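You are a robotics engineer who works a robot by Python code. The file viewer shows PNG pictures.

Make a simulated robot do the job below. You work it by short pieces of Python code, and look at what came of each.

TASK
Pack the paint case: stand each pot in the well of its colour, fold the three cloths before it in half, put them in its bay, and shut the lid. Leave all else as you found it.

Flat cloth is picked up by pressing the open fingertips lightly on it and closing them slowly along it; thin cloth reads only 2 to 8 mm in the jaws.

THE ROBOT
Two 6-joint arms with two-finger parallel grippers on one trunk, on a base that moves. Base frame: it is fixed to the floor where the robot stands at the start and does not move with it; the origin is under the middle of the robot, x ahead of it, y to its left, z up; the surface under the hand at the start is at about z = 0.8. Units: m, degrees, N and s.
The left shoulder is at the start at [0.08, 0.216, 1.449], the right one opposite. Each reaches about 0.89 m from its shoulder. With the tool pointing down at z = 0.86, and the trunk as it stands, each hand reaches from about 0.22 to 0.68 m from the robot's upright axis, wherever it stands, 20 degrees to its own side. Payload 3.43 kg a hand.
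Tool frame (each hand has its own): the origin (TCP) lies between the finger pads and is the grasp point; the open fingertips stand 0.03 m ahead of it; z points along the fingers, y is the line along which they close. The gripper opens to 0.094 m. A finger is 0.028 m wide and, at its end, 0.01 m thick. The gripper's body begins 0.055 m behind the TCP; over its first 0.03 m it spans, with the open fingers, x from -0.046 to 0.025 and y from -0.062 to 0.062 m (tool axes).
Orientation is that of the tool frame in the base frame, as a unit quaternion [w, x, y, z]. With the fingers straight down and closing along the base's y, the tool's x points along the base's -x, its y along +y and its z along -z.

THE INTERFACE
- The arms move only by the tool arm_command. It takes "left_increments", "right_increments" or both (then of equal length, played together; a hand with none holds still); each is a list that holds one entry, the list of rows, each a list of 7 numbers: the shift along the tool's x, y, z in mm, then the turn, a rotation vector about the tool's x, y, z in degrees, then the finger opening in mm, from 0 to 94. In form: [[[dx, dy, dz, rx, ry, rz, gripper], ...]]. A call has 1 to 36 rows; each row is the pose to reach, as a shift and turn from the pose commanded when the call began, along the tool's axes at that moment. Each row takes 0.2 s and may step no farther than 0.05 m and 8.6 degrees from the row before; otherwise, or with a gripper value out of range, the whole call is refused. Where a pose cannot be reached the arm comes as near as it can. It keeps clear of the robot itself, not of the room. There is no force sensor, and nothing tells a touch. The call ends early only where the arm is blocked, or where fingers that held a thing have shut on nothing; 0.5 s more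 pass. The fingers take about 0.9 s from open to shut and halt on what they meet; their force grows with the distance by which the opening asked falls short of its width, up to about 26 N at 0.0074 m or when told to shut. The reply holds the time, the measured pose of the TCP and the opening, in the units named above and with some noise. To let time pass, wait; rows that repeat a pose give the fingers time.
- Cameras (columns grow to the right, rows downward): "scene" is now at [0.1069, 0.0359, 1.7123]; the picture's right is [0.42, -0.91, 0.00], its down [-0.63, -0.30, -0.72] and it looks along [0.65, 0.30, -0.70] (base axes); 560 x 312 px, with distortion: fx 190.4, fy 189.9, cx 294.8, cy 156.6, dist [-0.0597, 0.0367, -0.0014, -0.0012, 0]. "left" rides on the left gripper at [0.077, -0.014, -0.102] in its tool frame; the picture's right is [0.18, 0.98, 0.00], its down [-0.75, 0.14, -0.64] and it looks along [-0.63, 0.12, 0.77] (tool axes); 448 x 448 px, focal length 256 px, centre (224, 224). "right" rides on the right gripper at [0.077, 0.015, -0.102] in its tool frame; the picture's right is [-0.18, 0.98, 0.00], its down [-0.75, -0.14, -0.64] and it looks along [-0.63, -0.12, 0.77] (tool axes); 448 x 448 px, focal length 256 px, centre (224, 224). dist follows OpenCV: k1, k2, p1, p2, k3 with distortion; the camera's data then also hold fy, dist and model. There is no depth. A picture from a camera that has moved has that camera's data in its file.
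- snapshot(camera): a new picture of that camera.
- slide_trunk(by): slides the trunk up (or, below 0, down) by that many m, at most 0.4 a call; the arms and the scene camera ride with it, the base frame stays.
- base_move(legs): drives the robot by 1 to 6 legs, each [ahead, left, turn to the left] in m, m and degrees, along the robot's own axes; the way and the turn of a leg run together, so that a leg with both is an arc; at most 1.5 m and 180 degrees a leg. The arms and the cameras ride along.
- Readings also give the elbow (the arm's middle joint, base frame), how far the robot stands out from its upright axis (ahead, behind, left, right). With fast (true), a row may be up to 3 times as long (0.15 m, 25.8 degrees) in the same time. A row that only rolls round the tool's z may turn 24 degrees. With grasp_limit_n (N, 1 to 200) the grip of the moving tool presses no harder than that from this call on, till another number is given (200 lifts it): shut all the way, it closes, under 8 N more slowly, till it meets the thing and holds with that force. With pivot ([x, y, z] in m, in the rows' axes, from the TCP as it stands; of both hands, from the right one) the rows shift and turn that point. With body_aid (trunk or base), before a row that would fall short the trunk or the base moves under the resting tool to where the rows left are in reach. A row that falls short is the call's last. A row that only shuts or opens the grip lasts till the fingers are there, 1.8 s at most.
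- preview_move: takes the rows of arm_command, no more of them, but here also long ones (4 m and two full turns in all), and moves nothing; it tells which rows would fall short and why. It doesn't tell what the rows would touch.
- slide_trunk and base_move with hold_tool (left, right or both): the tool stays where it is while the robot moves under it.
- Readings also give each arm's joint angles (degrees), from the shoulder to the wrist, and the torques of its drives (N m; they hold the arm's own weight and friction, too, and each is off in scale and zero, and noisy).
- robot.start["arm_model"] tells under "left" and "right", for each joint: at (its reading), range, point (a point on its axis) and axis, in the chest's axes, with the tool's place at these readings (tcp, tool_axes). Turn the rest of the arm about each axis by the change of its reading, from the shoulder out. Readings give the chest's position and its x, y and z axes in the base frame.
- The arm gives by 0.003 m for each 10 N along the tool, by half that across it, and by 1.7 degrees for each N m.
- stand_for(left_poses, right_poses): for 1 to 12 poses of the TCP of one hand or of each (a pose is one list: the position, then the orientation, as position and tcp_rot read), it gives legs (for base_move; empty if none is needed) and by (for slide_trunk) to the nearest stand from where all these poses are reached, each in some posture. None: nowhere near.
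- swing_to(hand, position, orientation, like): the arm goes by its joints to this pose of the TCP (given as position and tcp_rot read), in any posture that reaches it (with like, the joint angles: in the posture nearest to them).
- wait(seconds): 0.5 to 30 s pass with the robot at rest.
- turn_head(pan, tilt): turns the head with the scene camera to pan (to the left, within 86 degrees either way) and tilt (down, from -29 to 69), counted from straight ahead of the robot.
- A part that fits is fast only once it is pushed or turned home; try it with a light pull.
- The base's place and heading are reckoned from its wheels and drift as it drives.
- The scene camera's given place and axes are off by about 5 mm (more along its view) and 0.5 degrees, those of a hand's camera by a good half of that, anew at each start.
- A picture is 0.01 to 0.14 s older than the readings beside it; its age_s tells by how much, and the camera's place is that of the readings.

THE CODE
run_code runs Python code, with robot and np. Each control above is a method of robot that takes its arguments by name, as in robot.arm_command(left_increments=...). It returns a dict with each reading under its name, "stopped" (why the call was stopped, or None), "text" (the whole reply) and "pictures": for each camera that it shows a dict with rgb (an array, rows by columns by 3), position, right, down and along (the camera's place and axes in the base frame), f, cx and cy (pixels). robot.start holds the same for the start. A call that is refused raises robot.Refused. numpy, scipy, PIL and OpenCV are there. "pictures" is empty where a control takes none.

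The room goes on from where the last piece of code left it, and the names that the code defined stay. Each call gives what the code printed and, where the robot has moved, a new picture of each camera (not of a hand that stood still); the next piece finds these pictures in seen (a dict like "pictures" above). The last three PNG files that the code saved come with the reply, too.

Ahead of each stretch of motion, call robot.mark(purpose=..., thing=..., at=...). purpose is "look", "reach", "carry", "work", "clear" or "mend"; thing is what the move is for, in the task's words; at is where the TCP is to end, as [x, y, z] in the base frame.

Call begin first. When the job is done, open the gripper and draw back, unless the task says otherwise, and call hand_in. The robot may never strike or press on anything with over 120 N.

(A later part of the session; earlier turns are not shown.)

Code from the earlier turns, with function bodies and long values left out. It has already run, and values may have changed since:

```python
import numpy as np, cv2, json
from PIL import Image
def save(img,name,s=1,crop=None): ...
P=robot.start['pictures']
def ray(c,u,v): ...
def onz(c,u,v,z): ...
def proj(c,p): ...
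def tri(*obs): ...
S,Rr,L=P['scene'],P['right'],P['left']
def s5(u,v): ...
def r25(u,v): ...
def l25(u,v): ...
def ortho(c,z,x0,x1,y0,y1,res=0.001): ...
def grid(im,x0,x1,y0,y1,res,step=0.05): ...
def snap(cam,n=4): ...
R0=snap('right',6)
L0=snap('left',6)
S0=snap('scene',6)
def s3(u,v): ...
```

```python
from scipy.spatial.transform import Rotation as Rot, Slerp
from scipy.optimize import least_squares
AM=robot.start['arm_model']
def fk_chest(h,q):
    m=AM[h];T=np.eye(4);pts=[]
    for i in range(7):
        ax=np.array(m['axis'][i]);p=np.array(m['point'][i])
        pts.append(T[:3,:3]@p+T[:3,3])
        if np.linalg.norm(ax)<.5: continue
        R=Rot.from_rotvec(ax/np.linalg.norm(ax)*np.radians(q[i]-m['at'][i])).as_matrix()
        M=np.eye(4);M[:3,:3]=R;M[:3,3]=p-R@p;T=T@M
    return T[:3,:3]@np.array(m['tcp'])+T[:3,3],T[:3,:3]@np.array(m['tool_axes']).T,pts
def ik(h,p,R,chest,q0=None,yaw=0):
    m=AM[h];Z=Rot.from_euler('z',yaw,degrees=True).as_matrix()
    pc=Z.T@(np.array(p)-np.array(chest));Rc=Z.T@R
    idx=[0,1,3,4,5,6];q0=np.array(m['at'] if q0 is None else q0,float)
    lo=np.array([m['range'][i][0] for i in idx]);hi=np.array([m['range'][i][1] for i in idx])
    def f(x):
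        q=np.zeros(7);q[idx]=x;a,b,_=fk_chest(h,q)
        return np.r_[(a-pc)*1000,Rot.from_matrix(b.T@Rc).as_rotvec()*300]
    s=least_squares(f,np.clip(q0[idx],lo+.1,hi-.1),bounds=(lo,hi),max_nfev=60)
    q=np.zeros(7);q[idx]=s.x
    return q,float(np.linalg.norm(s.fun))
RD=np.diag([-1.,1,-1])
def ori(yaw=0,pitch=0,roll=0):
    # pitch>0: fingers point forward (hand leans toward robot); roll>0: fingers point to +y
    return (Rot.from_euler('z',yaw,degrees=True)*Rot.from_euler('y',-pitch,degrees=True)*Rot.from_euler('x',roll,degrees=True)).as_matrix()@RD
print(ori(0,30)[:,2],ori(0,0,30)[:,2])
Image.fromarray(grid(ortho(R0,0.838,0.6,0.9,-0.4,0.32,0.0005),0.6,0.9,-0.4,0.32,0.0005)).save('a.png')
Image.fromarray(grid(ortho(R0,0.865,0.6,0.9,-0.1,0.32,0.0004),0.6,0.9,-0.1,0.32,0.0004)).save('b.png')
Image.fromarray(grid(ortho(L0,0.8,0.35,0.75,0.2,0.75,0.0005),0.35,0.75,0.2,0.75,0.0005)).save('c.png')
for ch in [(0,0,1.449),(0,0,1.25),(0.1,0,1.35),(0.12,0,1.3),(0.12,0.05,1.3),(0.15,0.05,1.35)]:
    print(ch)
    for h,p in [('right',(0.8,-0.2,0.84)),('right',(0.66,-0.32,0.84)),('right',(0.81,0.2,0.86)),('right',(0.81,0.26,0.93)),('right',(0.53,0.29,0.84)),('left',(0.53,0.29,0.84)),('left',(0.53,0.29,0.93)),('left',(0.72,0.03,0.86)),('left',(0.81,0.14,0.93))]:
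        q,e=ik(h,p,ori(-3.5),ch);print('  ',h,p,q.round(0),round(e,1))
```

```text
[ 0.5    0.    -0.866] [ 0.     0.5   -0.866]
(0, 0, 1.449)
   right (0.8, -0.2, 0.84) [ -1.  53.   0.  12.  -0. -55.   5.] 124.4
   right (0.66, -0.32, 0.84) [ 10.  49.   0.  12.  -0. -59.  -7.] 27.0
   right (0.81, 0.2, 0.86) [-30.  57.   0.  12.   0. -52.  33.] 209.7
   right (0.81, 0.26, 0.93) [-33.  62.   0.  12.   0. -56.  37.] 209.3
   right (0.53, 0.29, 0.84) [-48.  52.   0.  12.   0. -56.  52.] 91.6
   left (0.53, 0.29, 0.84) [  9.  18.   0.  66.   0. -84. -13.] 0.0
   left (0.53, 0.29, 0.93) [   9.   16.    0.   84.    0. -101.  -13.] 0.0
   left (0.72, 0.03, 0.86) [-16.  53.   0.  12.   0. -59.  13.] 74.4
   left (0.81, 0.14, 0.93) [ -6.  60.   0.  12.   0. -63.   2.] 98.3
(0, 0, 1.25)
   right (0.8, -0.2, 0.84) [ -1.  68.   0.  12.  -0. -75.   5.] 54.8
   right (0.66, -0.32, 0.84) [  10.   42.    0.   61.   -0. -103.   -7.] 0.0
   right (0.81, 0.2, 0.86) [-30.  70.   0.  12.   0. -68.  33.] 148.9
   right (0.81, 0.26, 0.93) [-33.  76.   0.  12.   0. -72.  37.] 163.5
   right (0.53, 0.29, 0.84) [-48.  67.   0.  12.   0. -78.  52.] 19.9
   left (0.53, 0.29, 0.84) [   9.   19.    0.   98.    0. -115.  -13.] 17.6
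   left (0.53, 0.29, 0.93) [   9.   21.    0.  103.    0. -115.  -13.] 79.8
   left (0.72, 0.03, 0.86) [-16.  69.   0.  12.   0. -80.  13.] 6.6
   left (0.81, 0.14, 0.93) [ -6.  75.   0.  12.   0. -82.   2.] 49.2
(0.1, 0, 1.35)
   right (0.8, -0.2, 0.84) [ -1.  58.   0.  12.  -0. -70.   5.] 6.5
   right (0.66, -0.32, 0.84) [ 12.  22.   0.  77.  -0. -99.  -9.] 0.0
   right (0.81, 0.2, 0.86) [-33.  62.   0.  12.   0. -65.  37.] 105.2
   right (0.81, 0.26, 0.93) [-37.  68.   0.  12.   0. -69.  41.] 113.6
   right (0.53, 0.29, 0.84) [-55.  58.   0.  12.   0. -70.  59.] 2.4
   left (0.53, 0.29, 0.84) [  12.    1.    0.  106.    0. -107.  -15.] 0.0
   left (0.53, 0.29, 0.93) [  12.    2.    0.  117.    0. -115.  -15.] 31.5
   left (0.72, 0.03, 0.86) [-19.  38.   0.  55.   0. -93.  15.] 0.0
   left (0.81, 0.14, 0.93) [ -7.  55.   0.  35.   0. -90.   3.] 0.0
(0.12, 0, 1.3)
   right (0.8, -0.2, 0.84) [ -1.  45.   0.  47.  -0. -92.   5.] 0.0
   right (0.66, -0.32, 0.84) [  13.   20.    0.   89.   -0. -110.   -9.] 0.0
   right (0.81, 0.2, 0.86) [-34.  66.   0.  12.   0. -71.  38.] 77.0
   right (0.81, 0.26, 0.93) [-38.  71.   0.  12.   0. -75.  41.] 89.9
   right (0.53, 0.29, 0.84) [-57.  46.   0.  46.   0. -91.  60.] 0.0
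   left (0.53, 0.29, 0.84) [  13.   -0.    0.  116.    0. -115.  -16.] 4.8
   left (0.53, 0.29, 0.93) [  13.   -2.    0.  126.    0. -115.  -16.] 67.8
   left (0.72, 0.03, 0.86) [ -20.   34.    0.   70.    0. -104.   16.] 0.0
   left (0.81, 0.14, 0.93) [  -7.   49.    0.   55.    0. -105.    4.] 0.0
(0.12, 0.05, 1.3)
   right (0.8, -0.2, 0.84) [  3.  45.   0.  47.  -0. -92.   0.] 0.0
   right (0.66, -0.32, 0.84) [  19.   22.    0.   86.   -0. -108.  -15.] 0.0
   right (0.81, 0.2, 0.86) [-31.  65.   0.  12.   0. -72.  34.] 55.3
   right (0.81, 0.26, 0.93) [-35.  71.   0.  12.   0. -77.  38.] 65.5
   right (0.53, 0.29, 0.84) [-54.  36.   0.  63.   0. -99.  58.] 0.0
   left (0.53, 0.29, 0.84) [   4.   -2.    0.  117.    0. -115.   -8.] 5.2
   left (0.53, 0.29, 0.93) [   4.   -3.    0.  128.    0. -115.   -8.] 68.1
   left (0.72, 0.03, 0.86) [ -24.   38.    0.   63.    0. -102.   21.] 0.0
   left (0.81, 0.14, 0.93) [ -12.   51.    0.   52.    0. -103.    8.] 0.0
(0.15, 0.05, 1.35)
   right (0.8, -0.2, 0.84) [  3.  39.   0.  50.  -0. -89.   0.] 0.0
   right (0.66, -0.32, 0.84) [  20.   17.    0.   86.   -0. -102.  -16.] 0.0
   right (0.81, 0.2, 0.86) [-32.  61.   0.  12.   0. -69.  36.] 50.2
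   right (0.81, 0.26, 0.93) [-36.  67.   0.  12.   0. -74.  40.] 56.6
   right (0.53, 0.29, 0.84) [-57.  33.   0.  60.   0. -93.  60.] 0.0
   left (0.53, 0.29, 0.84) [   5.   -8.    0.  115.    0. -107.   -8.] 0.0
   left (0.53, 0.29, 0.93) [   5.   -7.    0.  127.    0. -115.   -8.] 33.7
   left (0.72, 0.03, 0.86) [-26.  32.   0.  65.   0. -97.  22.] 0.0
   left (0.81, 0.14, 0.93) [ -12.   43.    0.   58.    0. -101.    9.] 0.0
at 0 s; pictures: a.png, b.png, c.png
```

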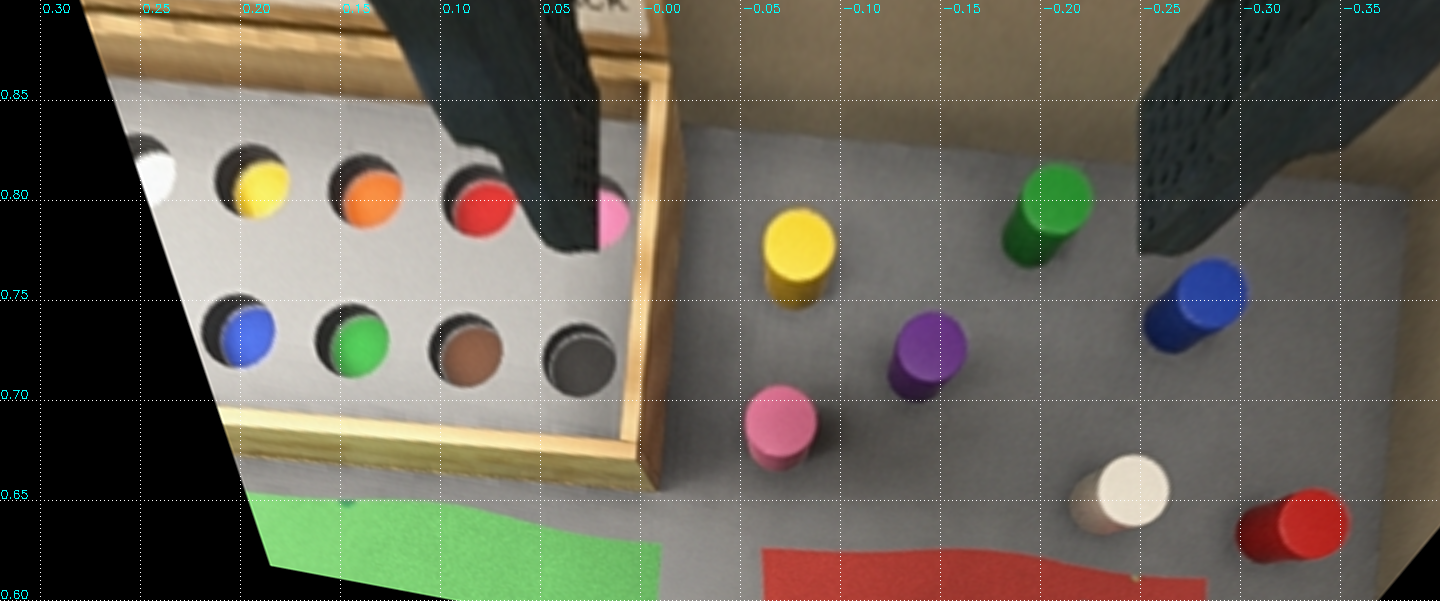

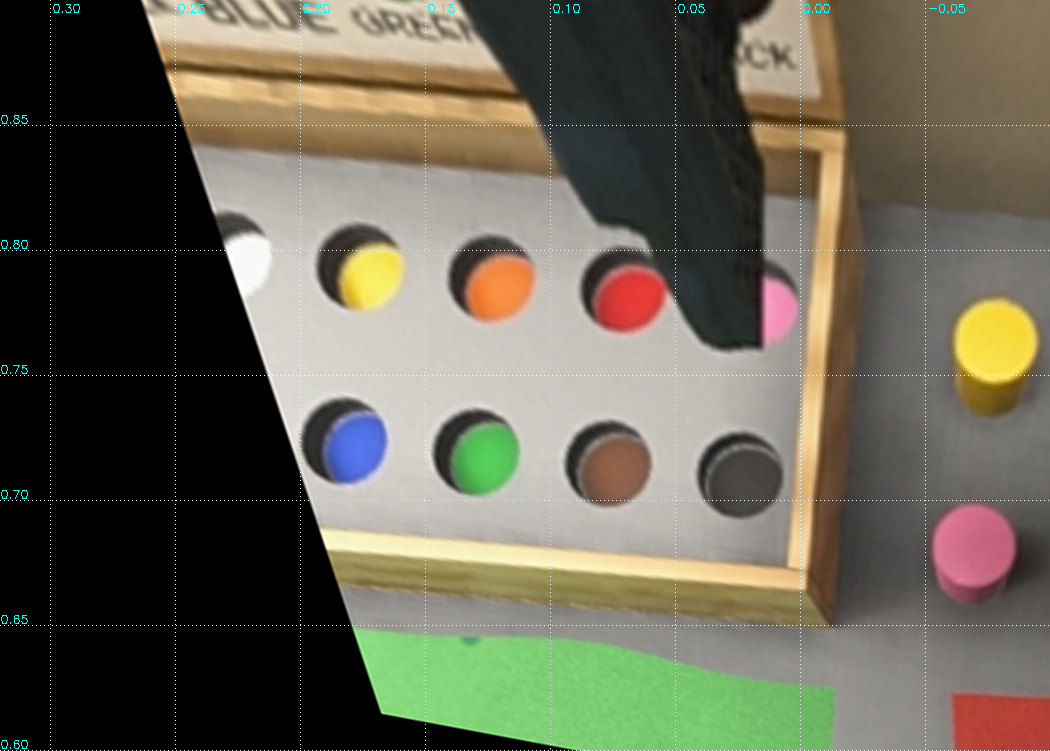

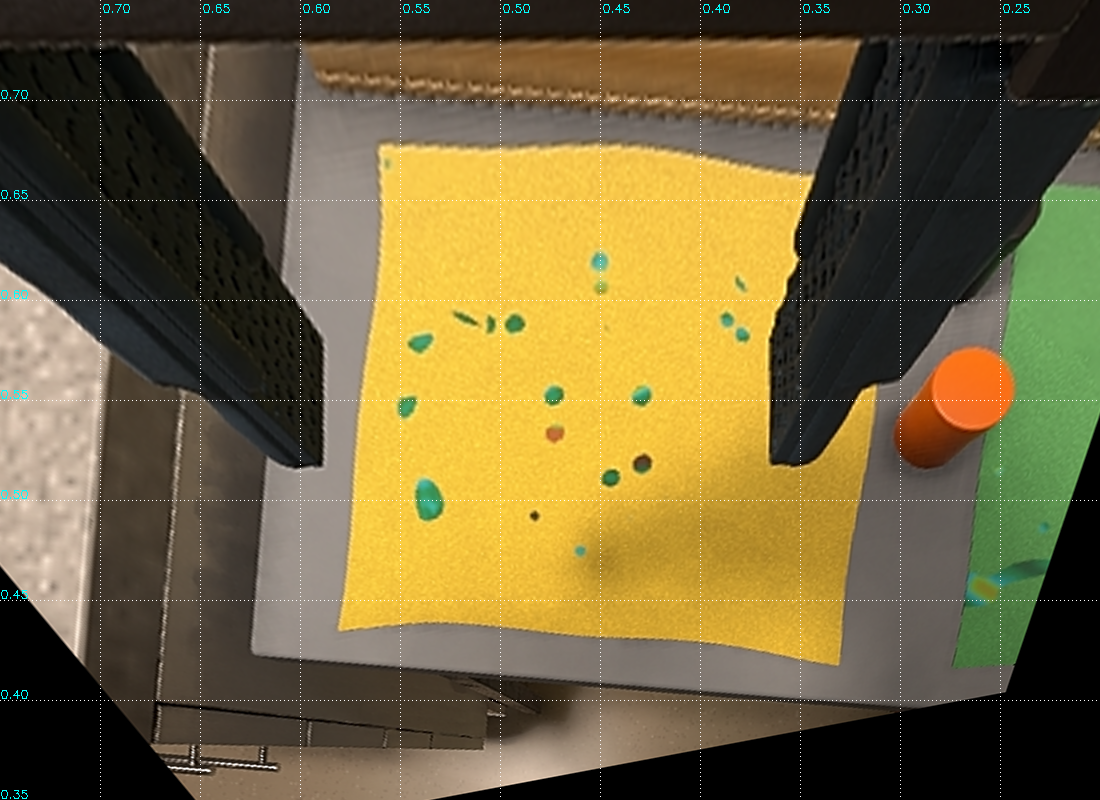

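```python
YAW=-4.8
pots0=dict(yellow=(0.778,-0.079),pink=(0.690,-0.070),purple=(0.726,-0.145),green=(0.801,-0.208),blue=(0.753,-0.286),white=(0.655,-0.247),red=(0.638,-0.337),orange=(0.535,0.287),black=(0.62,0.283))
wells0=dict(black=(0.722,0.032),brown=(0.727,0.089),green=(0.732,0.146),blue=(0.737,0.203),purple=(0.742,0.26),pink=(0.797,0.025),red=(0.802,0.082),orange=(0.807,0.139),yellow=(0.812,0.196),white=(0.817,0.253))
def quick(h,p,R,ch,yaw=0):
    # analytic margin: returns (elbow angle, wrist pitch, shoulder pitch, yaw)
    Z=Rot.from_euler('z',yaw,degrees=True).as_matrix()
    w=Z.T@(np.array(p)-0.205*R[:,2]-np.array(ch)); tz=Z.T@R[:,2]
    d=w-np.array([0.0796,0.2156*(1 if h=='left' else -1),0]);r=np.hypot(d[0],d[1]);D=np.linalg.norm(d)
    a,b=0.3644,0.3197
    if D>=a+b: return (a+b-D),0,0,0
    A=np.arccos(np.clip((a*a+D*D-b*b)/(2*a*D),-1,1));th=np.arctan2(r,-d[2])-A
    u=np.array([d[0]/r,d[1]/r,0]);e=a*(np.sin(th)*u-np.cos(th)*np.array([0,0,1]));fd=(d-e)/b
    ph=np.arctan2(fd@u,-fd[2])+np.radians(6.65);fa=np.sin(ph)*u-np.cos(ph)*np.array([0,0,1])
    return a+b-D,np.degrees(np.arccos(fa@tz)),np.degrees(th),np.degrees(np.arctan2(d[1],d[0]))
print(quick('left',(0.4509,0.4586,0.9995),RD,(0,0,1.449)))
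Rp=ori(YAW,15)
res=[]
for bx in np.arange(0.06,0.21,0.02):
  for by in np.arange(0.0,0.24,0.03):
    for cz in np.arange(1.25,1.46,0.025):
        m=[];w=[]
        for n in pots0:
            h='left' if n in('orange','black') else 'right'
            for p,zs in((pots0[n],(0.85,0.93)),(wells0[n],(0.87,0.94))):
                for z in zs:
                    a=quick(h,(p[0]-0.005,p[1],z),Rp,(bx,by,cz));m.append(a[0]);w.append(a[1])
        if min(m)>0.012 and max(w)<112: res.append((round(bx,2),round(by,2),round(cz,3),round(min(m),3),round(max(w))))
for r in res: print(r)
```

```text
(np.float64(0.17745126566821456), np.float64(113.53006139655855), np.float64(22.22337706107275), np.float64(33.203034690447595))
(np.float64(0.14), np.float64(0.21), np.float64(1.35), np.float64(0.021), 109)
(np.float64(0.16), np.float64(0.18), np.float64(1.35), np.float64(0.024), 109)
(np.float64(0.16), np.float64(0.18), np.float64(1.375), np.float64(0.013), 104)
(np.float64(0.16), np.float64(0.21), np.float64(1.35), np.float64(0.037), 109)
(np.float64(0.16), np.float64(0.21), np.float64(1.375), np.float64(0.026), 104)
(np.float64(0.16), np.float64(0.21), np.float64(1.4), np.float64(0.014), 99)
(np.float64(0.18), np.float64(0.15), np.float64(1.35), np.float64(0.026), 108)
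(np.float64(0.18), np.float64(0.15), np.float64(1.375), np.float64(0.015), 103)
(np.float64(0.18), np.float64(0.18), np.float64(1.35), np.float64(0.04), 108)
(np.float64(0.18), np.float64(0.18), np.float64(1.375), np.float64(0.029), 103)
(np.float64(0.18), np.float64(0.18), np.float64(1.4), np.float64(0.017), 99)
(np.float64(0.18), np.float64(0.21), np.float64(1.35), np.float64(0.053), 109)
(np.float64(0.18), np.float64(0.21), np.float64(1.375), np.float64(0.041), 104)
(np.float64(0.18), np.float64(0.21), np.float64(1.4), np.float64(0.029), 99)
(np.float64(0.18), np.float64(0.21), np.float64(1.425), np.float64(0.016), 95)
(np.float64(0.2), np.float64(0.12), np.float64(1.35), np.float64(0.025), 108)
(np.float64(0.2), np.float64(0.12), np.float64(1.375), np.float64(0.014), 104)
(np.float64(0.2), np.float64(0.15), np.float64(1.35), np.float64(0.041), 108)
(np.float64(0.2), np.float64(0.15), np.float64(1.375), np.float64(0.029), 103)
(np.float64(0.2), np.float64(0.15), np.float64(1.4), np.float64(0.017), 99)
(np.float64(0.2), np.float64(0.18), np.float64(1.35), np.float64(0.055), 109)
(np.float64(0.2), np.float64(0.18), np.float64(1.375), np.float64(0.044), 104)
(np.float64(0.2), np.float64(0.18), np.float64(1.4), np.float64(0.031), 99)
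(np.float64(0.2), np.float64(0.18), np.float64(1.425), np.float64(0.018), 94)
(np.float64(0.2), np.float64(0.21), np.float64(1.35), np.float64(0.068), 109)
(np.float64(0.2), np.float64(0.21), np.float64(1.375), np.float64(0.056), 104)
(np.float64(0.2), np.float64(0.21), np.float64(1.4), np.float64(0.044), 99)
(np.float64(0.2), np.float64(0.21), np.float64(1.425), np.float64(0.03), 95)
(np.float64(0.2), np.float64(0.21), np.float64(1.45), np.float64(0.016), 90)
at 0 s; pictures: none, as the robot has not moved
```

```python
def vline(o1,o2):
    (a,d),(b,e)=ray(*o1),ray(*o2)
    t=np.linalg.solve(np.array([d[:2],-e[:2]]).T,b[:2]-a[:2]);return a+d*t[0],b+e*t[1]
print('wall corner',vline(s3(1600,412),r25(60,700)),vline(s3(1400,577),r25(150,575)))
robot.mark(purpose='look',thing='pots and the room under the table',at=[0.657,-0.075,1.117])
r=robot.turn_head(pan=-4,tilt=58)
print(r['text'])
S1=snap('scene',5)
save(S1['rgb'],'a.png',3)
```

```text
wall corner (array([ 0.8533, -0.4469,  1.3378]), array([ 0.8533, -0.4469,  0.9547])) (array([ 0.8472, -0.4413,  1.0392]), array([ 0.8472, -0.4413,  0.8381]))
time_s: 1.3
left_position: [0.4509, 0.4586, 0.9995]
left_tcp_rot: [0.0, 0.0, 1.0, 0.0]
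left_gripper_width: 0.094
left_joint angles: [33.2, 16.3, 0.0, 97.3, 0.0, -113.7, -33.2]
left_joint torques: [0.75, 13.79, -0.4, 6.47, 0.02, 0.07, 0.07]
left_elbow: [0.195, 0.291, 1.111]
right_position: [0.6573, -0.0749, 1.1173]
right_tcp_rot: [0.0, 0.0, 1.0, 0.0]
right_gripper_width: 0.094
right_joint angles: [-13.7, 46.7, 0.0, 67.4, 0.0, -114.1, 13.7]
right_joint torques: [1.34, 20.15, -0.81, 7.99, 0.2, 0.21, 0.21]
right_elbow: [0.361, -0.147, 1.227]
trunk travel left (down, up): [-0.78, 0.06]
robot x, y, heading: [-0.0038, -0.0007, 0.1]
stands out: [0.7, 0.33, 0.52, 0.3]
chest position: [0.0003, 0.0001, 1.4486]
chest axes: [[1.0, 0.0, -0.0002], [0.0, 1.0, -0.0001], [0.0002, 0.0001, 1.0]]
head pan, tilt: [-4.0, 58.1]
at 1 s; pictures: scene, a.png
```

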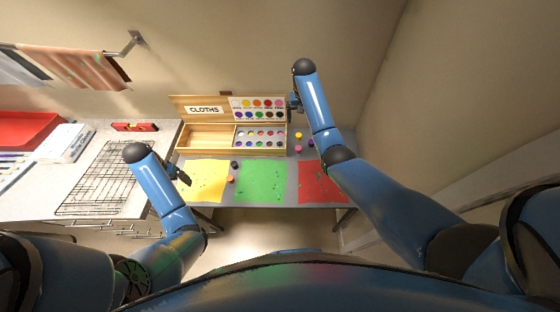

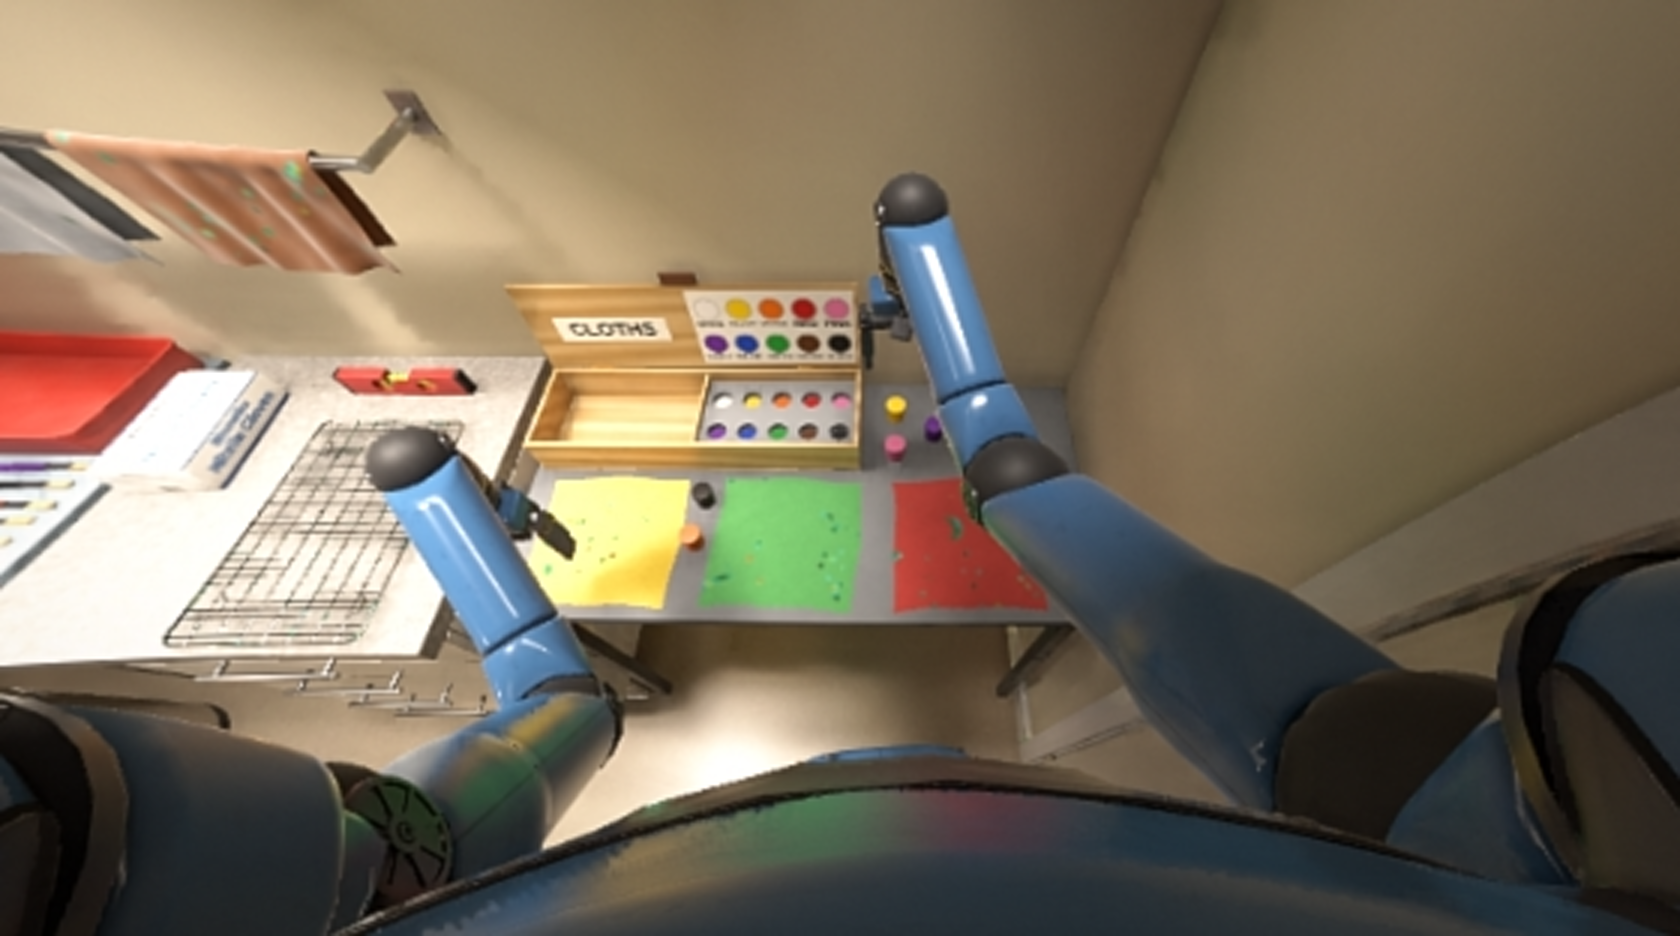

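```python
def q2R(q): return Rot.from_quat([q[1],q[2],q[3],q[0]]).as_matrix()
def toolcam(c,p,R):
    d=dict(c);d['position']=R.T@(c['position']-np.array(p))
    for k in('right','down','along'): d[k]=R.T@c[k]
    return d
TR=toolcam(R0,robot.start['right_position'],RD);TL=toolcam(L0,robot.start['left_position'],RD)
print(TR['position'],TL['position'])
def toolortho(c,x,res=0.00015):
    ys=np.arange(-0.08,0.08,res);zs=np.arange(-0.085,0.04,res)
    Z,Y=np.meshgrid(zs,ys,indexing='ij')
    uv=proj(c,np.stack([np.full(Z.size,x),Y.ravel(),Z.ravel()],1)).reshape(Z.shape+(2,)).astype(np.float32)
    im=cv2.remap(c['rgb'],uv[...,0],uv[...,1],cv2.INTER_CUBIC)
    im=(255*(im/255.)**0.55).astype(np.uint8)
    for z in np.arange(-0.08,0.04,0.01):
        r_=int(round((z+0.085)/res));im[r_,::4]=255;cv2.putText(im,'%.2f'%z,(0,r_),0,0.4,(255,255,0),1)
    for y in np.arange(-0.07,0.08,0.01):
        r_=int(round((y+0.08)/res));im[::4,r_]=255;cv2.putText(im,'%.2f'%y,(r_,12),0,0.4,(255,255,0),1)
    return im
Image.fromarray(toolortho(TR,0.014)).save('a.png');Image.fromarray(toolortho(TL,0.014)).save('b.png');Image.fromarray(toolortho(TL,0.025)).save('c.png')
```

```text
[ 0.0772  0.0144 -0.1005] [ 0.0764 -0.0144 -0.1015]
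Traceback (most recent call last):
  File "code8", line 20, in <module>
    Image.fromarray(toolortho(TR,0.014)).save('a.png');Image.fromarray(toolortho(TL,0.014)).save('b.png');Image.fromarray(toolortho(TL,0.025)).save('c.png')
                    ~~~~~~~~~^^^^^^^^^^
  File "code8", line 18, in toolortho
    r_=int(round((y+0.08)/res));im[::4,r_]=255;cv2.putText(im,'%.2f'%y,(r_,12),0,0.4,(255,255,0),1)
                                ~~^^^^^^^^
IndexError: index 1067 is out of bounds for axis 1 with size 1067
at 1 s; pictures: none, as the robot has not moved
```

```python
def toolortho(c,x,res=0.00015):
    ys=np.arange(-0.08,0.08,res);zs=np.arange(-0.085,0.04,res)
    Z,Y=np.meshgrid(zs,ys,indexing='ij')
    uv=proj(c,np.stack([np.full(Z.size,x),Y.ravel(),Z.ravel()],1)).reshape(Z.shape+(2,)).astype(np.float32)
    im=cv2.remap(c['rgb'],uv[...,0],uv[...,1],cv2.INTER_CUBIC)
    im=(255*(im/255.)**0.55).astype(np.uint8)
    for z in np.arange(-0.08,0.035,0.01):
        r_=int(round((z+0.085)/res));im[r_,::4]=255;cv2.putText(im,'%.2f'%z,(0,r_),0,0.4,(255,255,0),1)
    for y in np.arange(-0.07,0.075,0.01):
        r_=int(round((y+0.08)/res));im[::4,r_]=255;cv2.putText(im,'%.2f'%y,(r_,12),0,0.4,(255,255,0),1)
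    return im
Image.fromarray(toolortho(TR,0.014)).save('a.png');Image.fromarray(toolortho(TL,0.014)).save('b.png');Image.fromarray(toolortho(TL,0.025)).save('c.png')
```

```text
at 1 s; pictures: a.png, b.png, c.png
```

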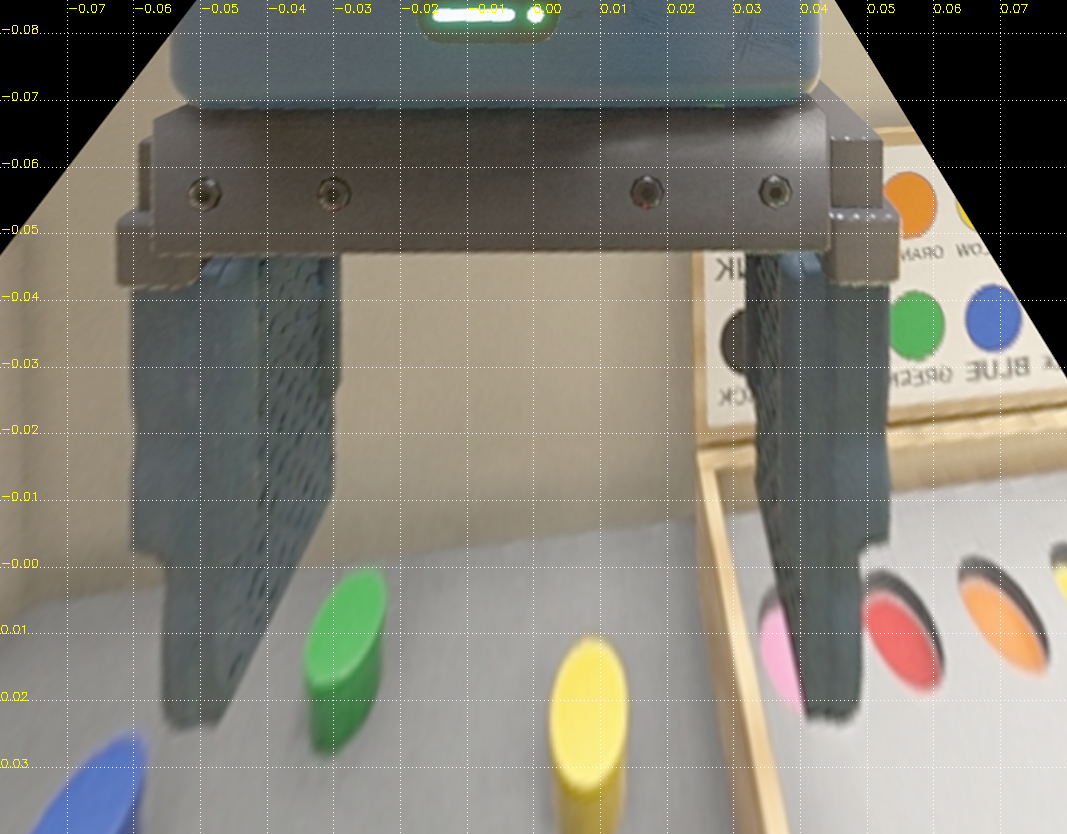

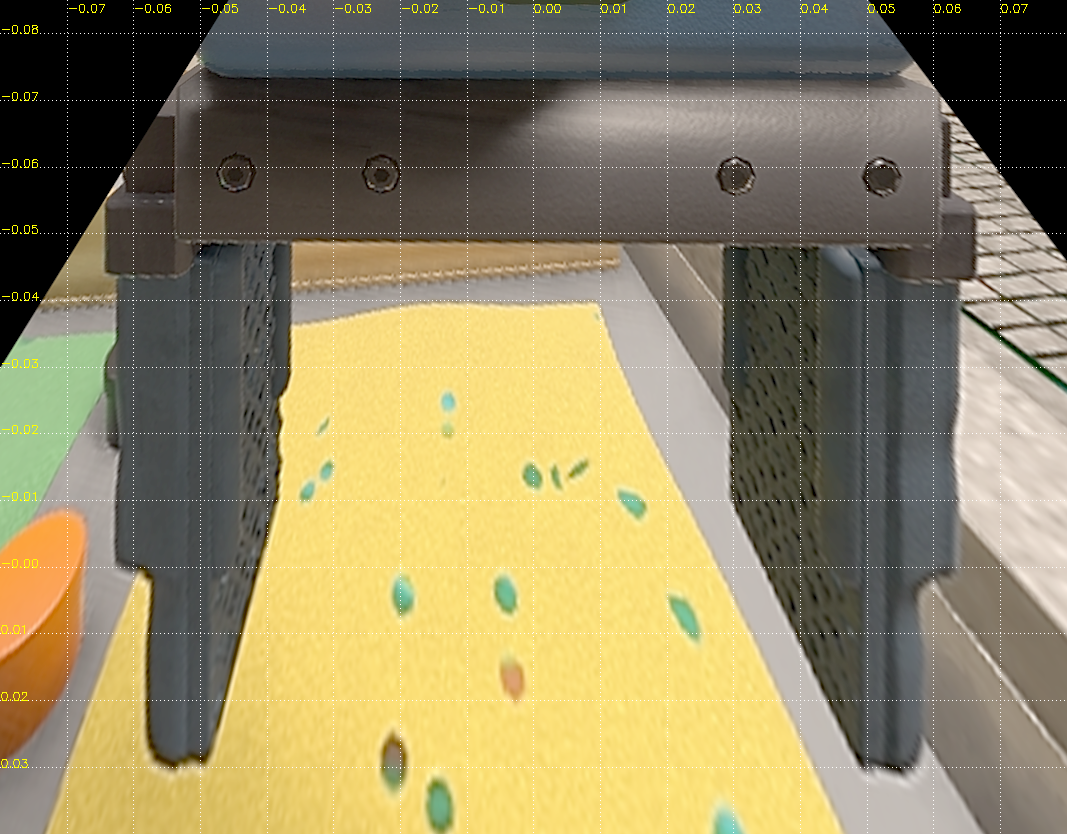

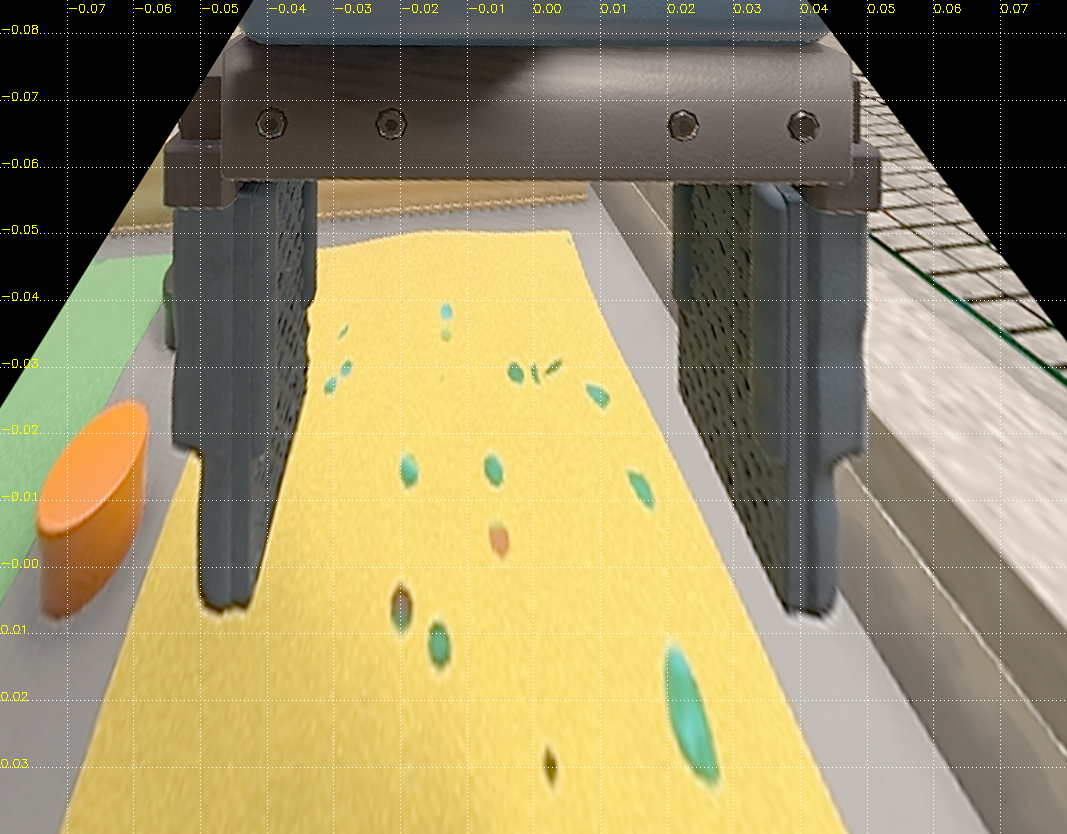

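```python
ST={'r':robot.start}; CMD={}
def upd(r): ST['r']=r; return r
def meas(h):
    r=ST['r'];return np.array(r[h+'_position']),q2R(r[h+'_tcp_rot'])
GRIP={'left':94.,'right':94.}
def rinterp(A,B,t): return A@Rot.from_rotvec(Rot.from_matrix(A.T@B).as_rotvec()*t).as_matrix()
def plan(keys,start,acc=0.016,vmax=0.046):
    # keys: list of dict(left=(p,R,g),right=(p,R,g),v=max step,b=blend m)
    hs=list(start)
    K=[dict(start)]
    for k in keys: K.append({h:(k[h] if h in k else K[-1][h]) for h in hs})
    def dist(a,b): return max(max(np.linalg.norm(np.array(a[h][0])-b[h][0]),np.degrees(Rot.from_matrix(a[h][1].T@b[h][1]).magnitude())*0.05/8.6) for h in hs)
    def lerp(a,b,t): return {h:(np.array(a[h][0])*(1-t)+np.array(b[h][0])*t,rinterp(a[h][1],b[h][1],t),a[h][2]*(1-t)+b[h][2]*t) for h in hs}
    Ls=[max(dist(K[i],K[i+1]),1e-5) for i in range(len(keys))]
    bl=[0]+[min(keys[i].get('b',0.03),(0.5 if i>0 else 0.9)*Ls[i],(0.5 if i<len(keys)-2 else 0.9)*Ls[i+1]) for i in range(len(keys)-1)]+[0]
    D=[K[0]];V=[vmax]
    for i in range(len(keys)):
        t0=bl[i]/Ls[i];t1=1-bl[i+1]/Ls[i];v=keys[i].get('v',vmax)
        n=max(1,int((t1-t0)*Ls[i]/0.002))
        for t in np.linspace(t0,t1,n+1)[1:]: D.append(lerp(K[i],K[i+1],t));V.append(v)
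        if bl[i+1]>0:
            a=lerp(K[i],K[i+1],t1);c=lerp(K[i+1],K[i+2],bl[i+1]/Ls[i+1]);n=max(2,int(bl[i+1]/0.001))
            for t in np.linspace(0,1,n+1)[1:]:
                D.append(lerp(lerp(a,K[i+1],t),lerp(K[i+1],c,t),t));V.append(min(max(v,keys[i+1].get('v',vmax)),max(0.012,1.2*bl[i+1])))
    ds=np.array([max(dist(D[i],D[i+1]),1e-7) for i in range(len(D)-1)]);V=np.array(V,float);V[0]=V[-1]=0.003
    for i in range(len(ds)): V[i+1]=min(V[i+1],np.sqrt(V[i]**2+2*acc*ds[i]))
    for i in range(len(ds)-1,-1,-1): V[i]=min(V[i],np.sqrt(V[i+1]**2+2*acc*ds[i]))
    T=np.r_[0,np.cumsum(ds/(0.5*(V[1:]+V[:-1])))];n=max(1,int(np.ceil(T[-1])));out=[]
    for t in np.linspace(0,T[-1],n+1)[1:]:
        j=min(np.searchsorted(T,t,side='right')-1,len(ds)-1);out.append(lerp(D[j],D[j+1],min(1,(t-T[j])/(T[j+1]-T[j]))))
    return out
def startof(hs,cmd=False):
    return {h:((CMD[h][0],CMD[h][1],GRIP[h]) if cmd and h in CMD else (*meas(h),GRIP[h])) for h in hs}
def torows(seq,start):
    kw={}
    for h in start:
        p0,R0_,_=start[h]
        kw[h+'_increments']=[[[*map(float,np.round(R0_.T@(s[h][0]-p0)*1000,2)),*map(float,np.round(np.degrees(Rot.from_matrix(R0_.T@s[h][1]).as_rotvec()),3)),float(np.clip(round(s[h][2],1),0,94))] for s in seq]]
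    return kw
def show(r,hs=('left','right')):
    print('t',r['time_s'],'stopped',r['stopped'],'chest',r['chest position'])
    for h in hs:
        R=q2R(r[h+'_tcp_rot']);e=Rot.from_matrix(R@RD.T).as_euler('ZYX',degrees=True)
        print(' ',h,r[h+'_position'],'yaw/pitch/roll',(e*[1,-1,1]).round(1),'w',r[h+'_gripper_width'],'q',r[h+'_joint angles'])
def run(seq,start,**kw):
    hs=list(start)
    while seq:
        part,seq=seq[:36],seq[36:]
        r=upd(robot.arm_command(**torows(part,start),**kw))
        for h in hs: CMD[h]=part[-1][h][:2];GRIP[h]=part[-1][h][2]
        start=part[-1]
        if r['stopped']:
            print(r['text'][:600]);break
    show(r,hs);return r
def go(keys,cmd=False,tail=(),dry=False,acc=0.016,**kw):
    hs=[h for h in('left','right') if any(h in k for k in keys)]
    st=startof(hs,cmd);seq=plan(keys,st,acc=acc)
    for g in tail: seq.append({h:(seq[-1][h][0],seq[-1][h][1],g) for h in hs})
    if dry:
        print(len(seq),'rows');print(robot.preview_move(**torows(seq[:36],st))['text']);return seq
    return run(seq,st,**kw)
B=np.array([0.165,0.19,-0.08])
for h,p,R in[('right',(0.735,-0.085,0.95),ori(YAW,15)),('left',(0.54,0.37,0.95),ori(YAW,15)),('left',(0.52,0.35,0.95),ori(YAW,25))]:
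    print(h,ik(h,np.array(p)-B,R,(0,0,1.449)))
ready=[dict(right=(np.array((0.735,-0.085,0.95))-B,ori(YAW,15),58),left=(np.array((0.54,0.37,0.95))-B,ori(YAW,20),58))]
s=go(ready,dry=True)
```

```text
right (array([   7.1534,   17.1437,    0.    ,  100.414 ,    0.6121, -102.5836,   -2.1302]), 1.7251102125785124e-13)
left (array([  -7.3069,  -12.5686,    0.    ,  135.2857,   -0.6726, -107.7517,    2.2211]), 4.796835235748487e-13)
left (array([-14.332 , -22.23  ,   0.    , 140.151 ,  -4.0094, -93.2381,   8.4336]), 7.162184651491083e-13)
9 rows
every row is in reach
at 1 s; pictures: scene
```

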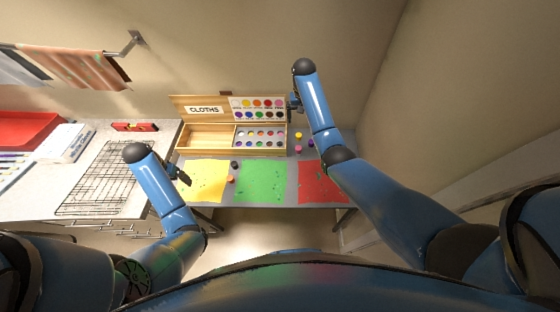

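```python
VIEWS=[]
def view(cam,n=4,tag=''):
    c=snap(cam,n);c.pop('reads');c['cam']=cam;c['tag']=tag;c['stand']=STAND
    if cam!='scene': c['tp'],c['tR']=meas(cam);c['w']=ST['r'][cam+'_gripper_width']
    VIEWS.append(c);return c
STAND=0
for c,h in((R0,'right'),(L0,'left')):
    c.pop('reads',None);c.update(cam=h,tag='start',stand=0,tp=np.array(robot.start[h+'_position']),tR=RD.copy(),w=0.094);VIEWS.append(c)
robot.mark(purpose='reach',thing='yellow pot and orange pot',at=[0.735,-0.085,0.95])
r=go([dict(right=(np.array((0.735,-0.085,0.95))-B,ori(YAW,15),58),left=(np.array((0.54,0.37,0.95))-B,ori(YAW,15),58))])
R1=view('right');L1=view('left');S2=view('scene')
print(r['text'])
```

```text
t 3.6 stopped None chest [0.0001, 0.0001, 1.4486]
  left [0.3746, 0.1799, 1.0302] yaw/pitch/roll [-4.9 14.9  0.1] w 0.059 q [-7.4, -12.6, 0.0, 135.5, -0.7, -108.0, 2.3]
  right [0.5691, -0.2752, 1.03] yaw/pitch/roll [-5.  15.1 -0.2] w 0.059 q [7.1, 17.0, 0.0, 100.8, 0.4, -102.7, -2.1]
time_s: 3.6
left_position: [0.3746, 0.1799, 1.0302]
left_tcp_rot: [0.13, 0.042, 0.991, -0.005]
left_gripper_width: 0.059
left_joint angles: [-7.4, -12.6, 0.0, 135.5, -0.7, -108.0, 2.3]
left_joint torques: [0.66, 4.84, -0.42, 6.11, -0.05, 0.3, 0.1]
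left_elbow: [0.038, 0.221, 1.087]
right_position: [0.5691, -0.2752, 1.03]
right_tcp_rot: [0.131, 0.043, 0.99, -0.007]
right_gripper_width: 0.059
right_joint angles: [7.1, 17.0, 0.0, 100.8, 0.4, -102.7, -2.1]
right_joint torques: [1.18, 13.32, -0.76, 7.97, 0.12, 0.45, 0.23]
right_elbow: [0.22, -0.233, 1.113]
left joints allow a turn about the tool's z of: [170.0, -170.0]
right joints allow a turn about the tool's z of: [170.0, -170.0]
trunk travel left (down, up): [-0.78, 0.06]
robot x, y, heading: [-0.0038, -0.0007, 0.1]
stands out: [0.6, 0.33, 0.3, 0.32]
chest position: [0.0001, 0.0001, 1.4486]
chest axes: [[1.0, 0.0001, -0.0001], [-0.0001, 1.0, 0.0], [0.0001, 0.0, 1.0]]
head pan, tilt: [-4.0, 58.1]
at 4 s; pictures: scene, right, left
```

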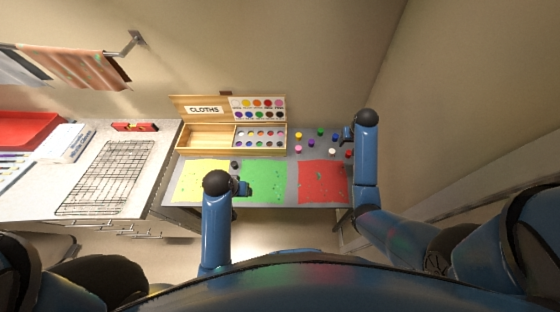

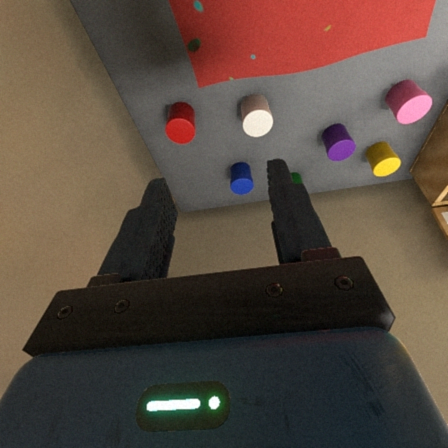

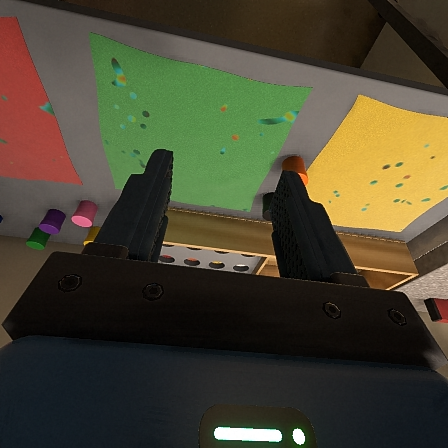

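```python
save(S2['rgb'],'c.png',6,(150,80,390,230))
r=upd(robot.base_move(legs=[[0.165,0.19,0]]));show(r);print(r['robot x, y, heading'])
STAND=1
R2=view('right');L2=view('left')
if not r['stopped']:
    r=upd(robot.slide_trunk(by=-0.08));show(r);print(r['robot x, y, heading'])
    R3=view('right');L3=view('left');S3=view('scene')
    save(R3['rgb'],'a.png',2.5);save(L3['rgb'],'b.png',2.5)
```

```text
t 5.5 stopped None chest [0.1734, 0.1923, 1.4486]
  left [0.5468, 0.3732, 1.0292] yaw/pitch/roll [-4.5 14.8 -0.2] w 0.059 q [-7.2, -12.5, 0.0, 135.4, -0.6, -108.1, 2.2]
  right [0.7434, -0.081, 1.0301] yaw/pitch/roll [-4.6 14.9 -0.4] w 0.059 q [7.0, 17.1, 0.0, 100.8, 0.3, -102.8, -2.0]
[0.1705, 0.1877, 0.5]
t 7.0 stopped None chest [0.1713, 0.1888, 1.3685]
  left [0.5455, 0.371, 0.9503] yaw/pitch/roll [-4.6 14.9  0. ] w 0.059 q [-7.2, -12.5, 0.0, 135.5, -0.6, -108.1, 2.1]
  right [0.7421, -0.0833, 0.9504] yaw/pitch/roll [-4.6 15.  -0.2] w 0.059 q [7.0, 17.1, 0.0, 100.8, 0.4, -102.8, -2.0]
[0.1705, 0.1876, 0.5]
at 7 s; pictures: scene, right, left, c.png, a.png, b.png
```

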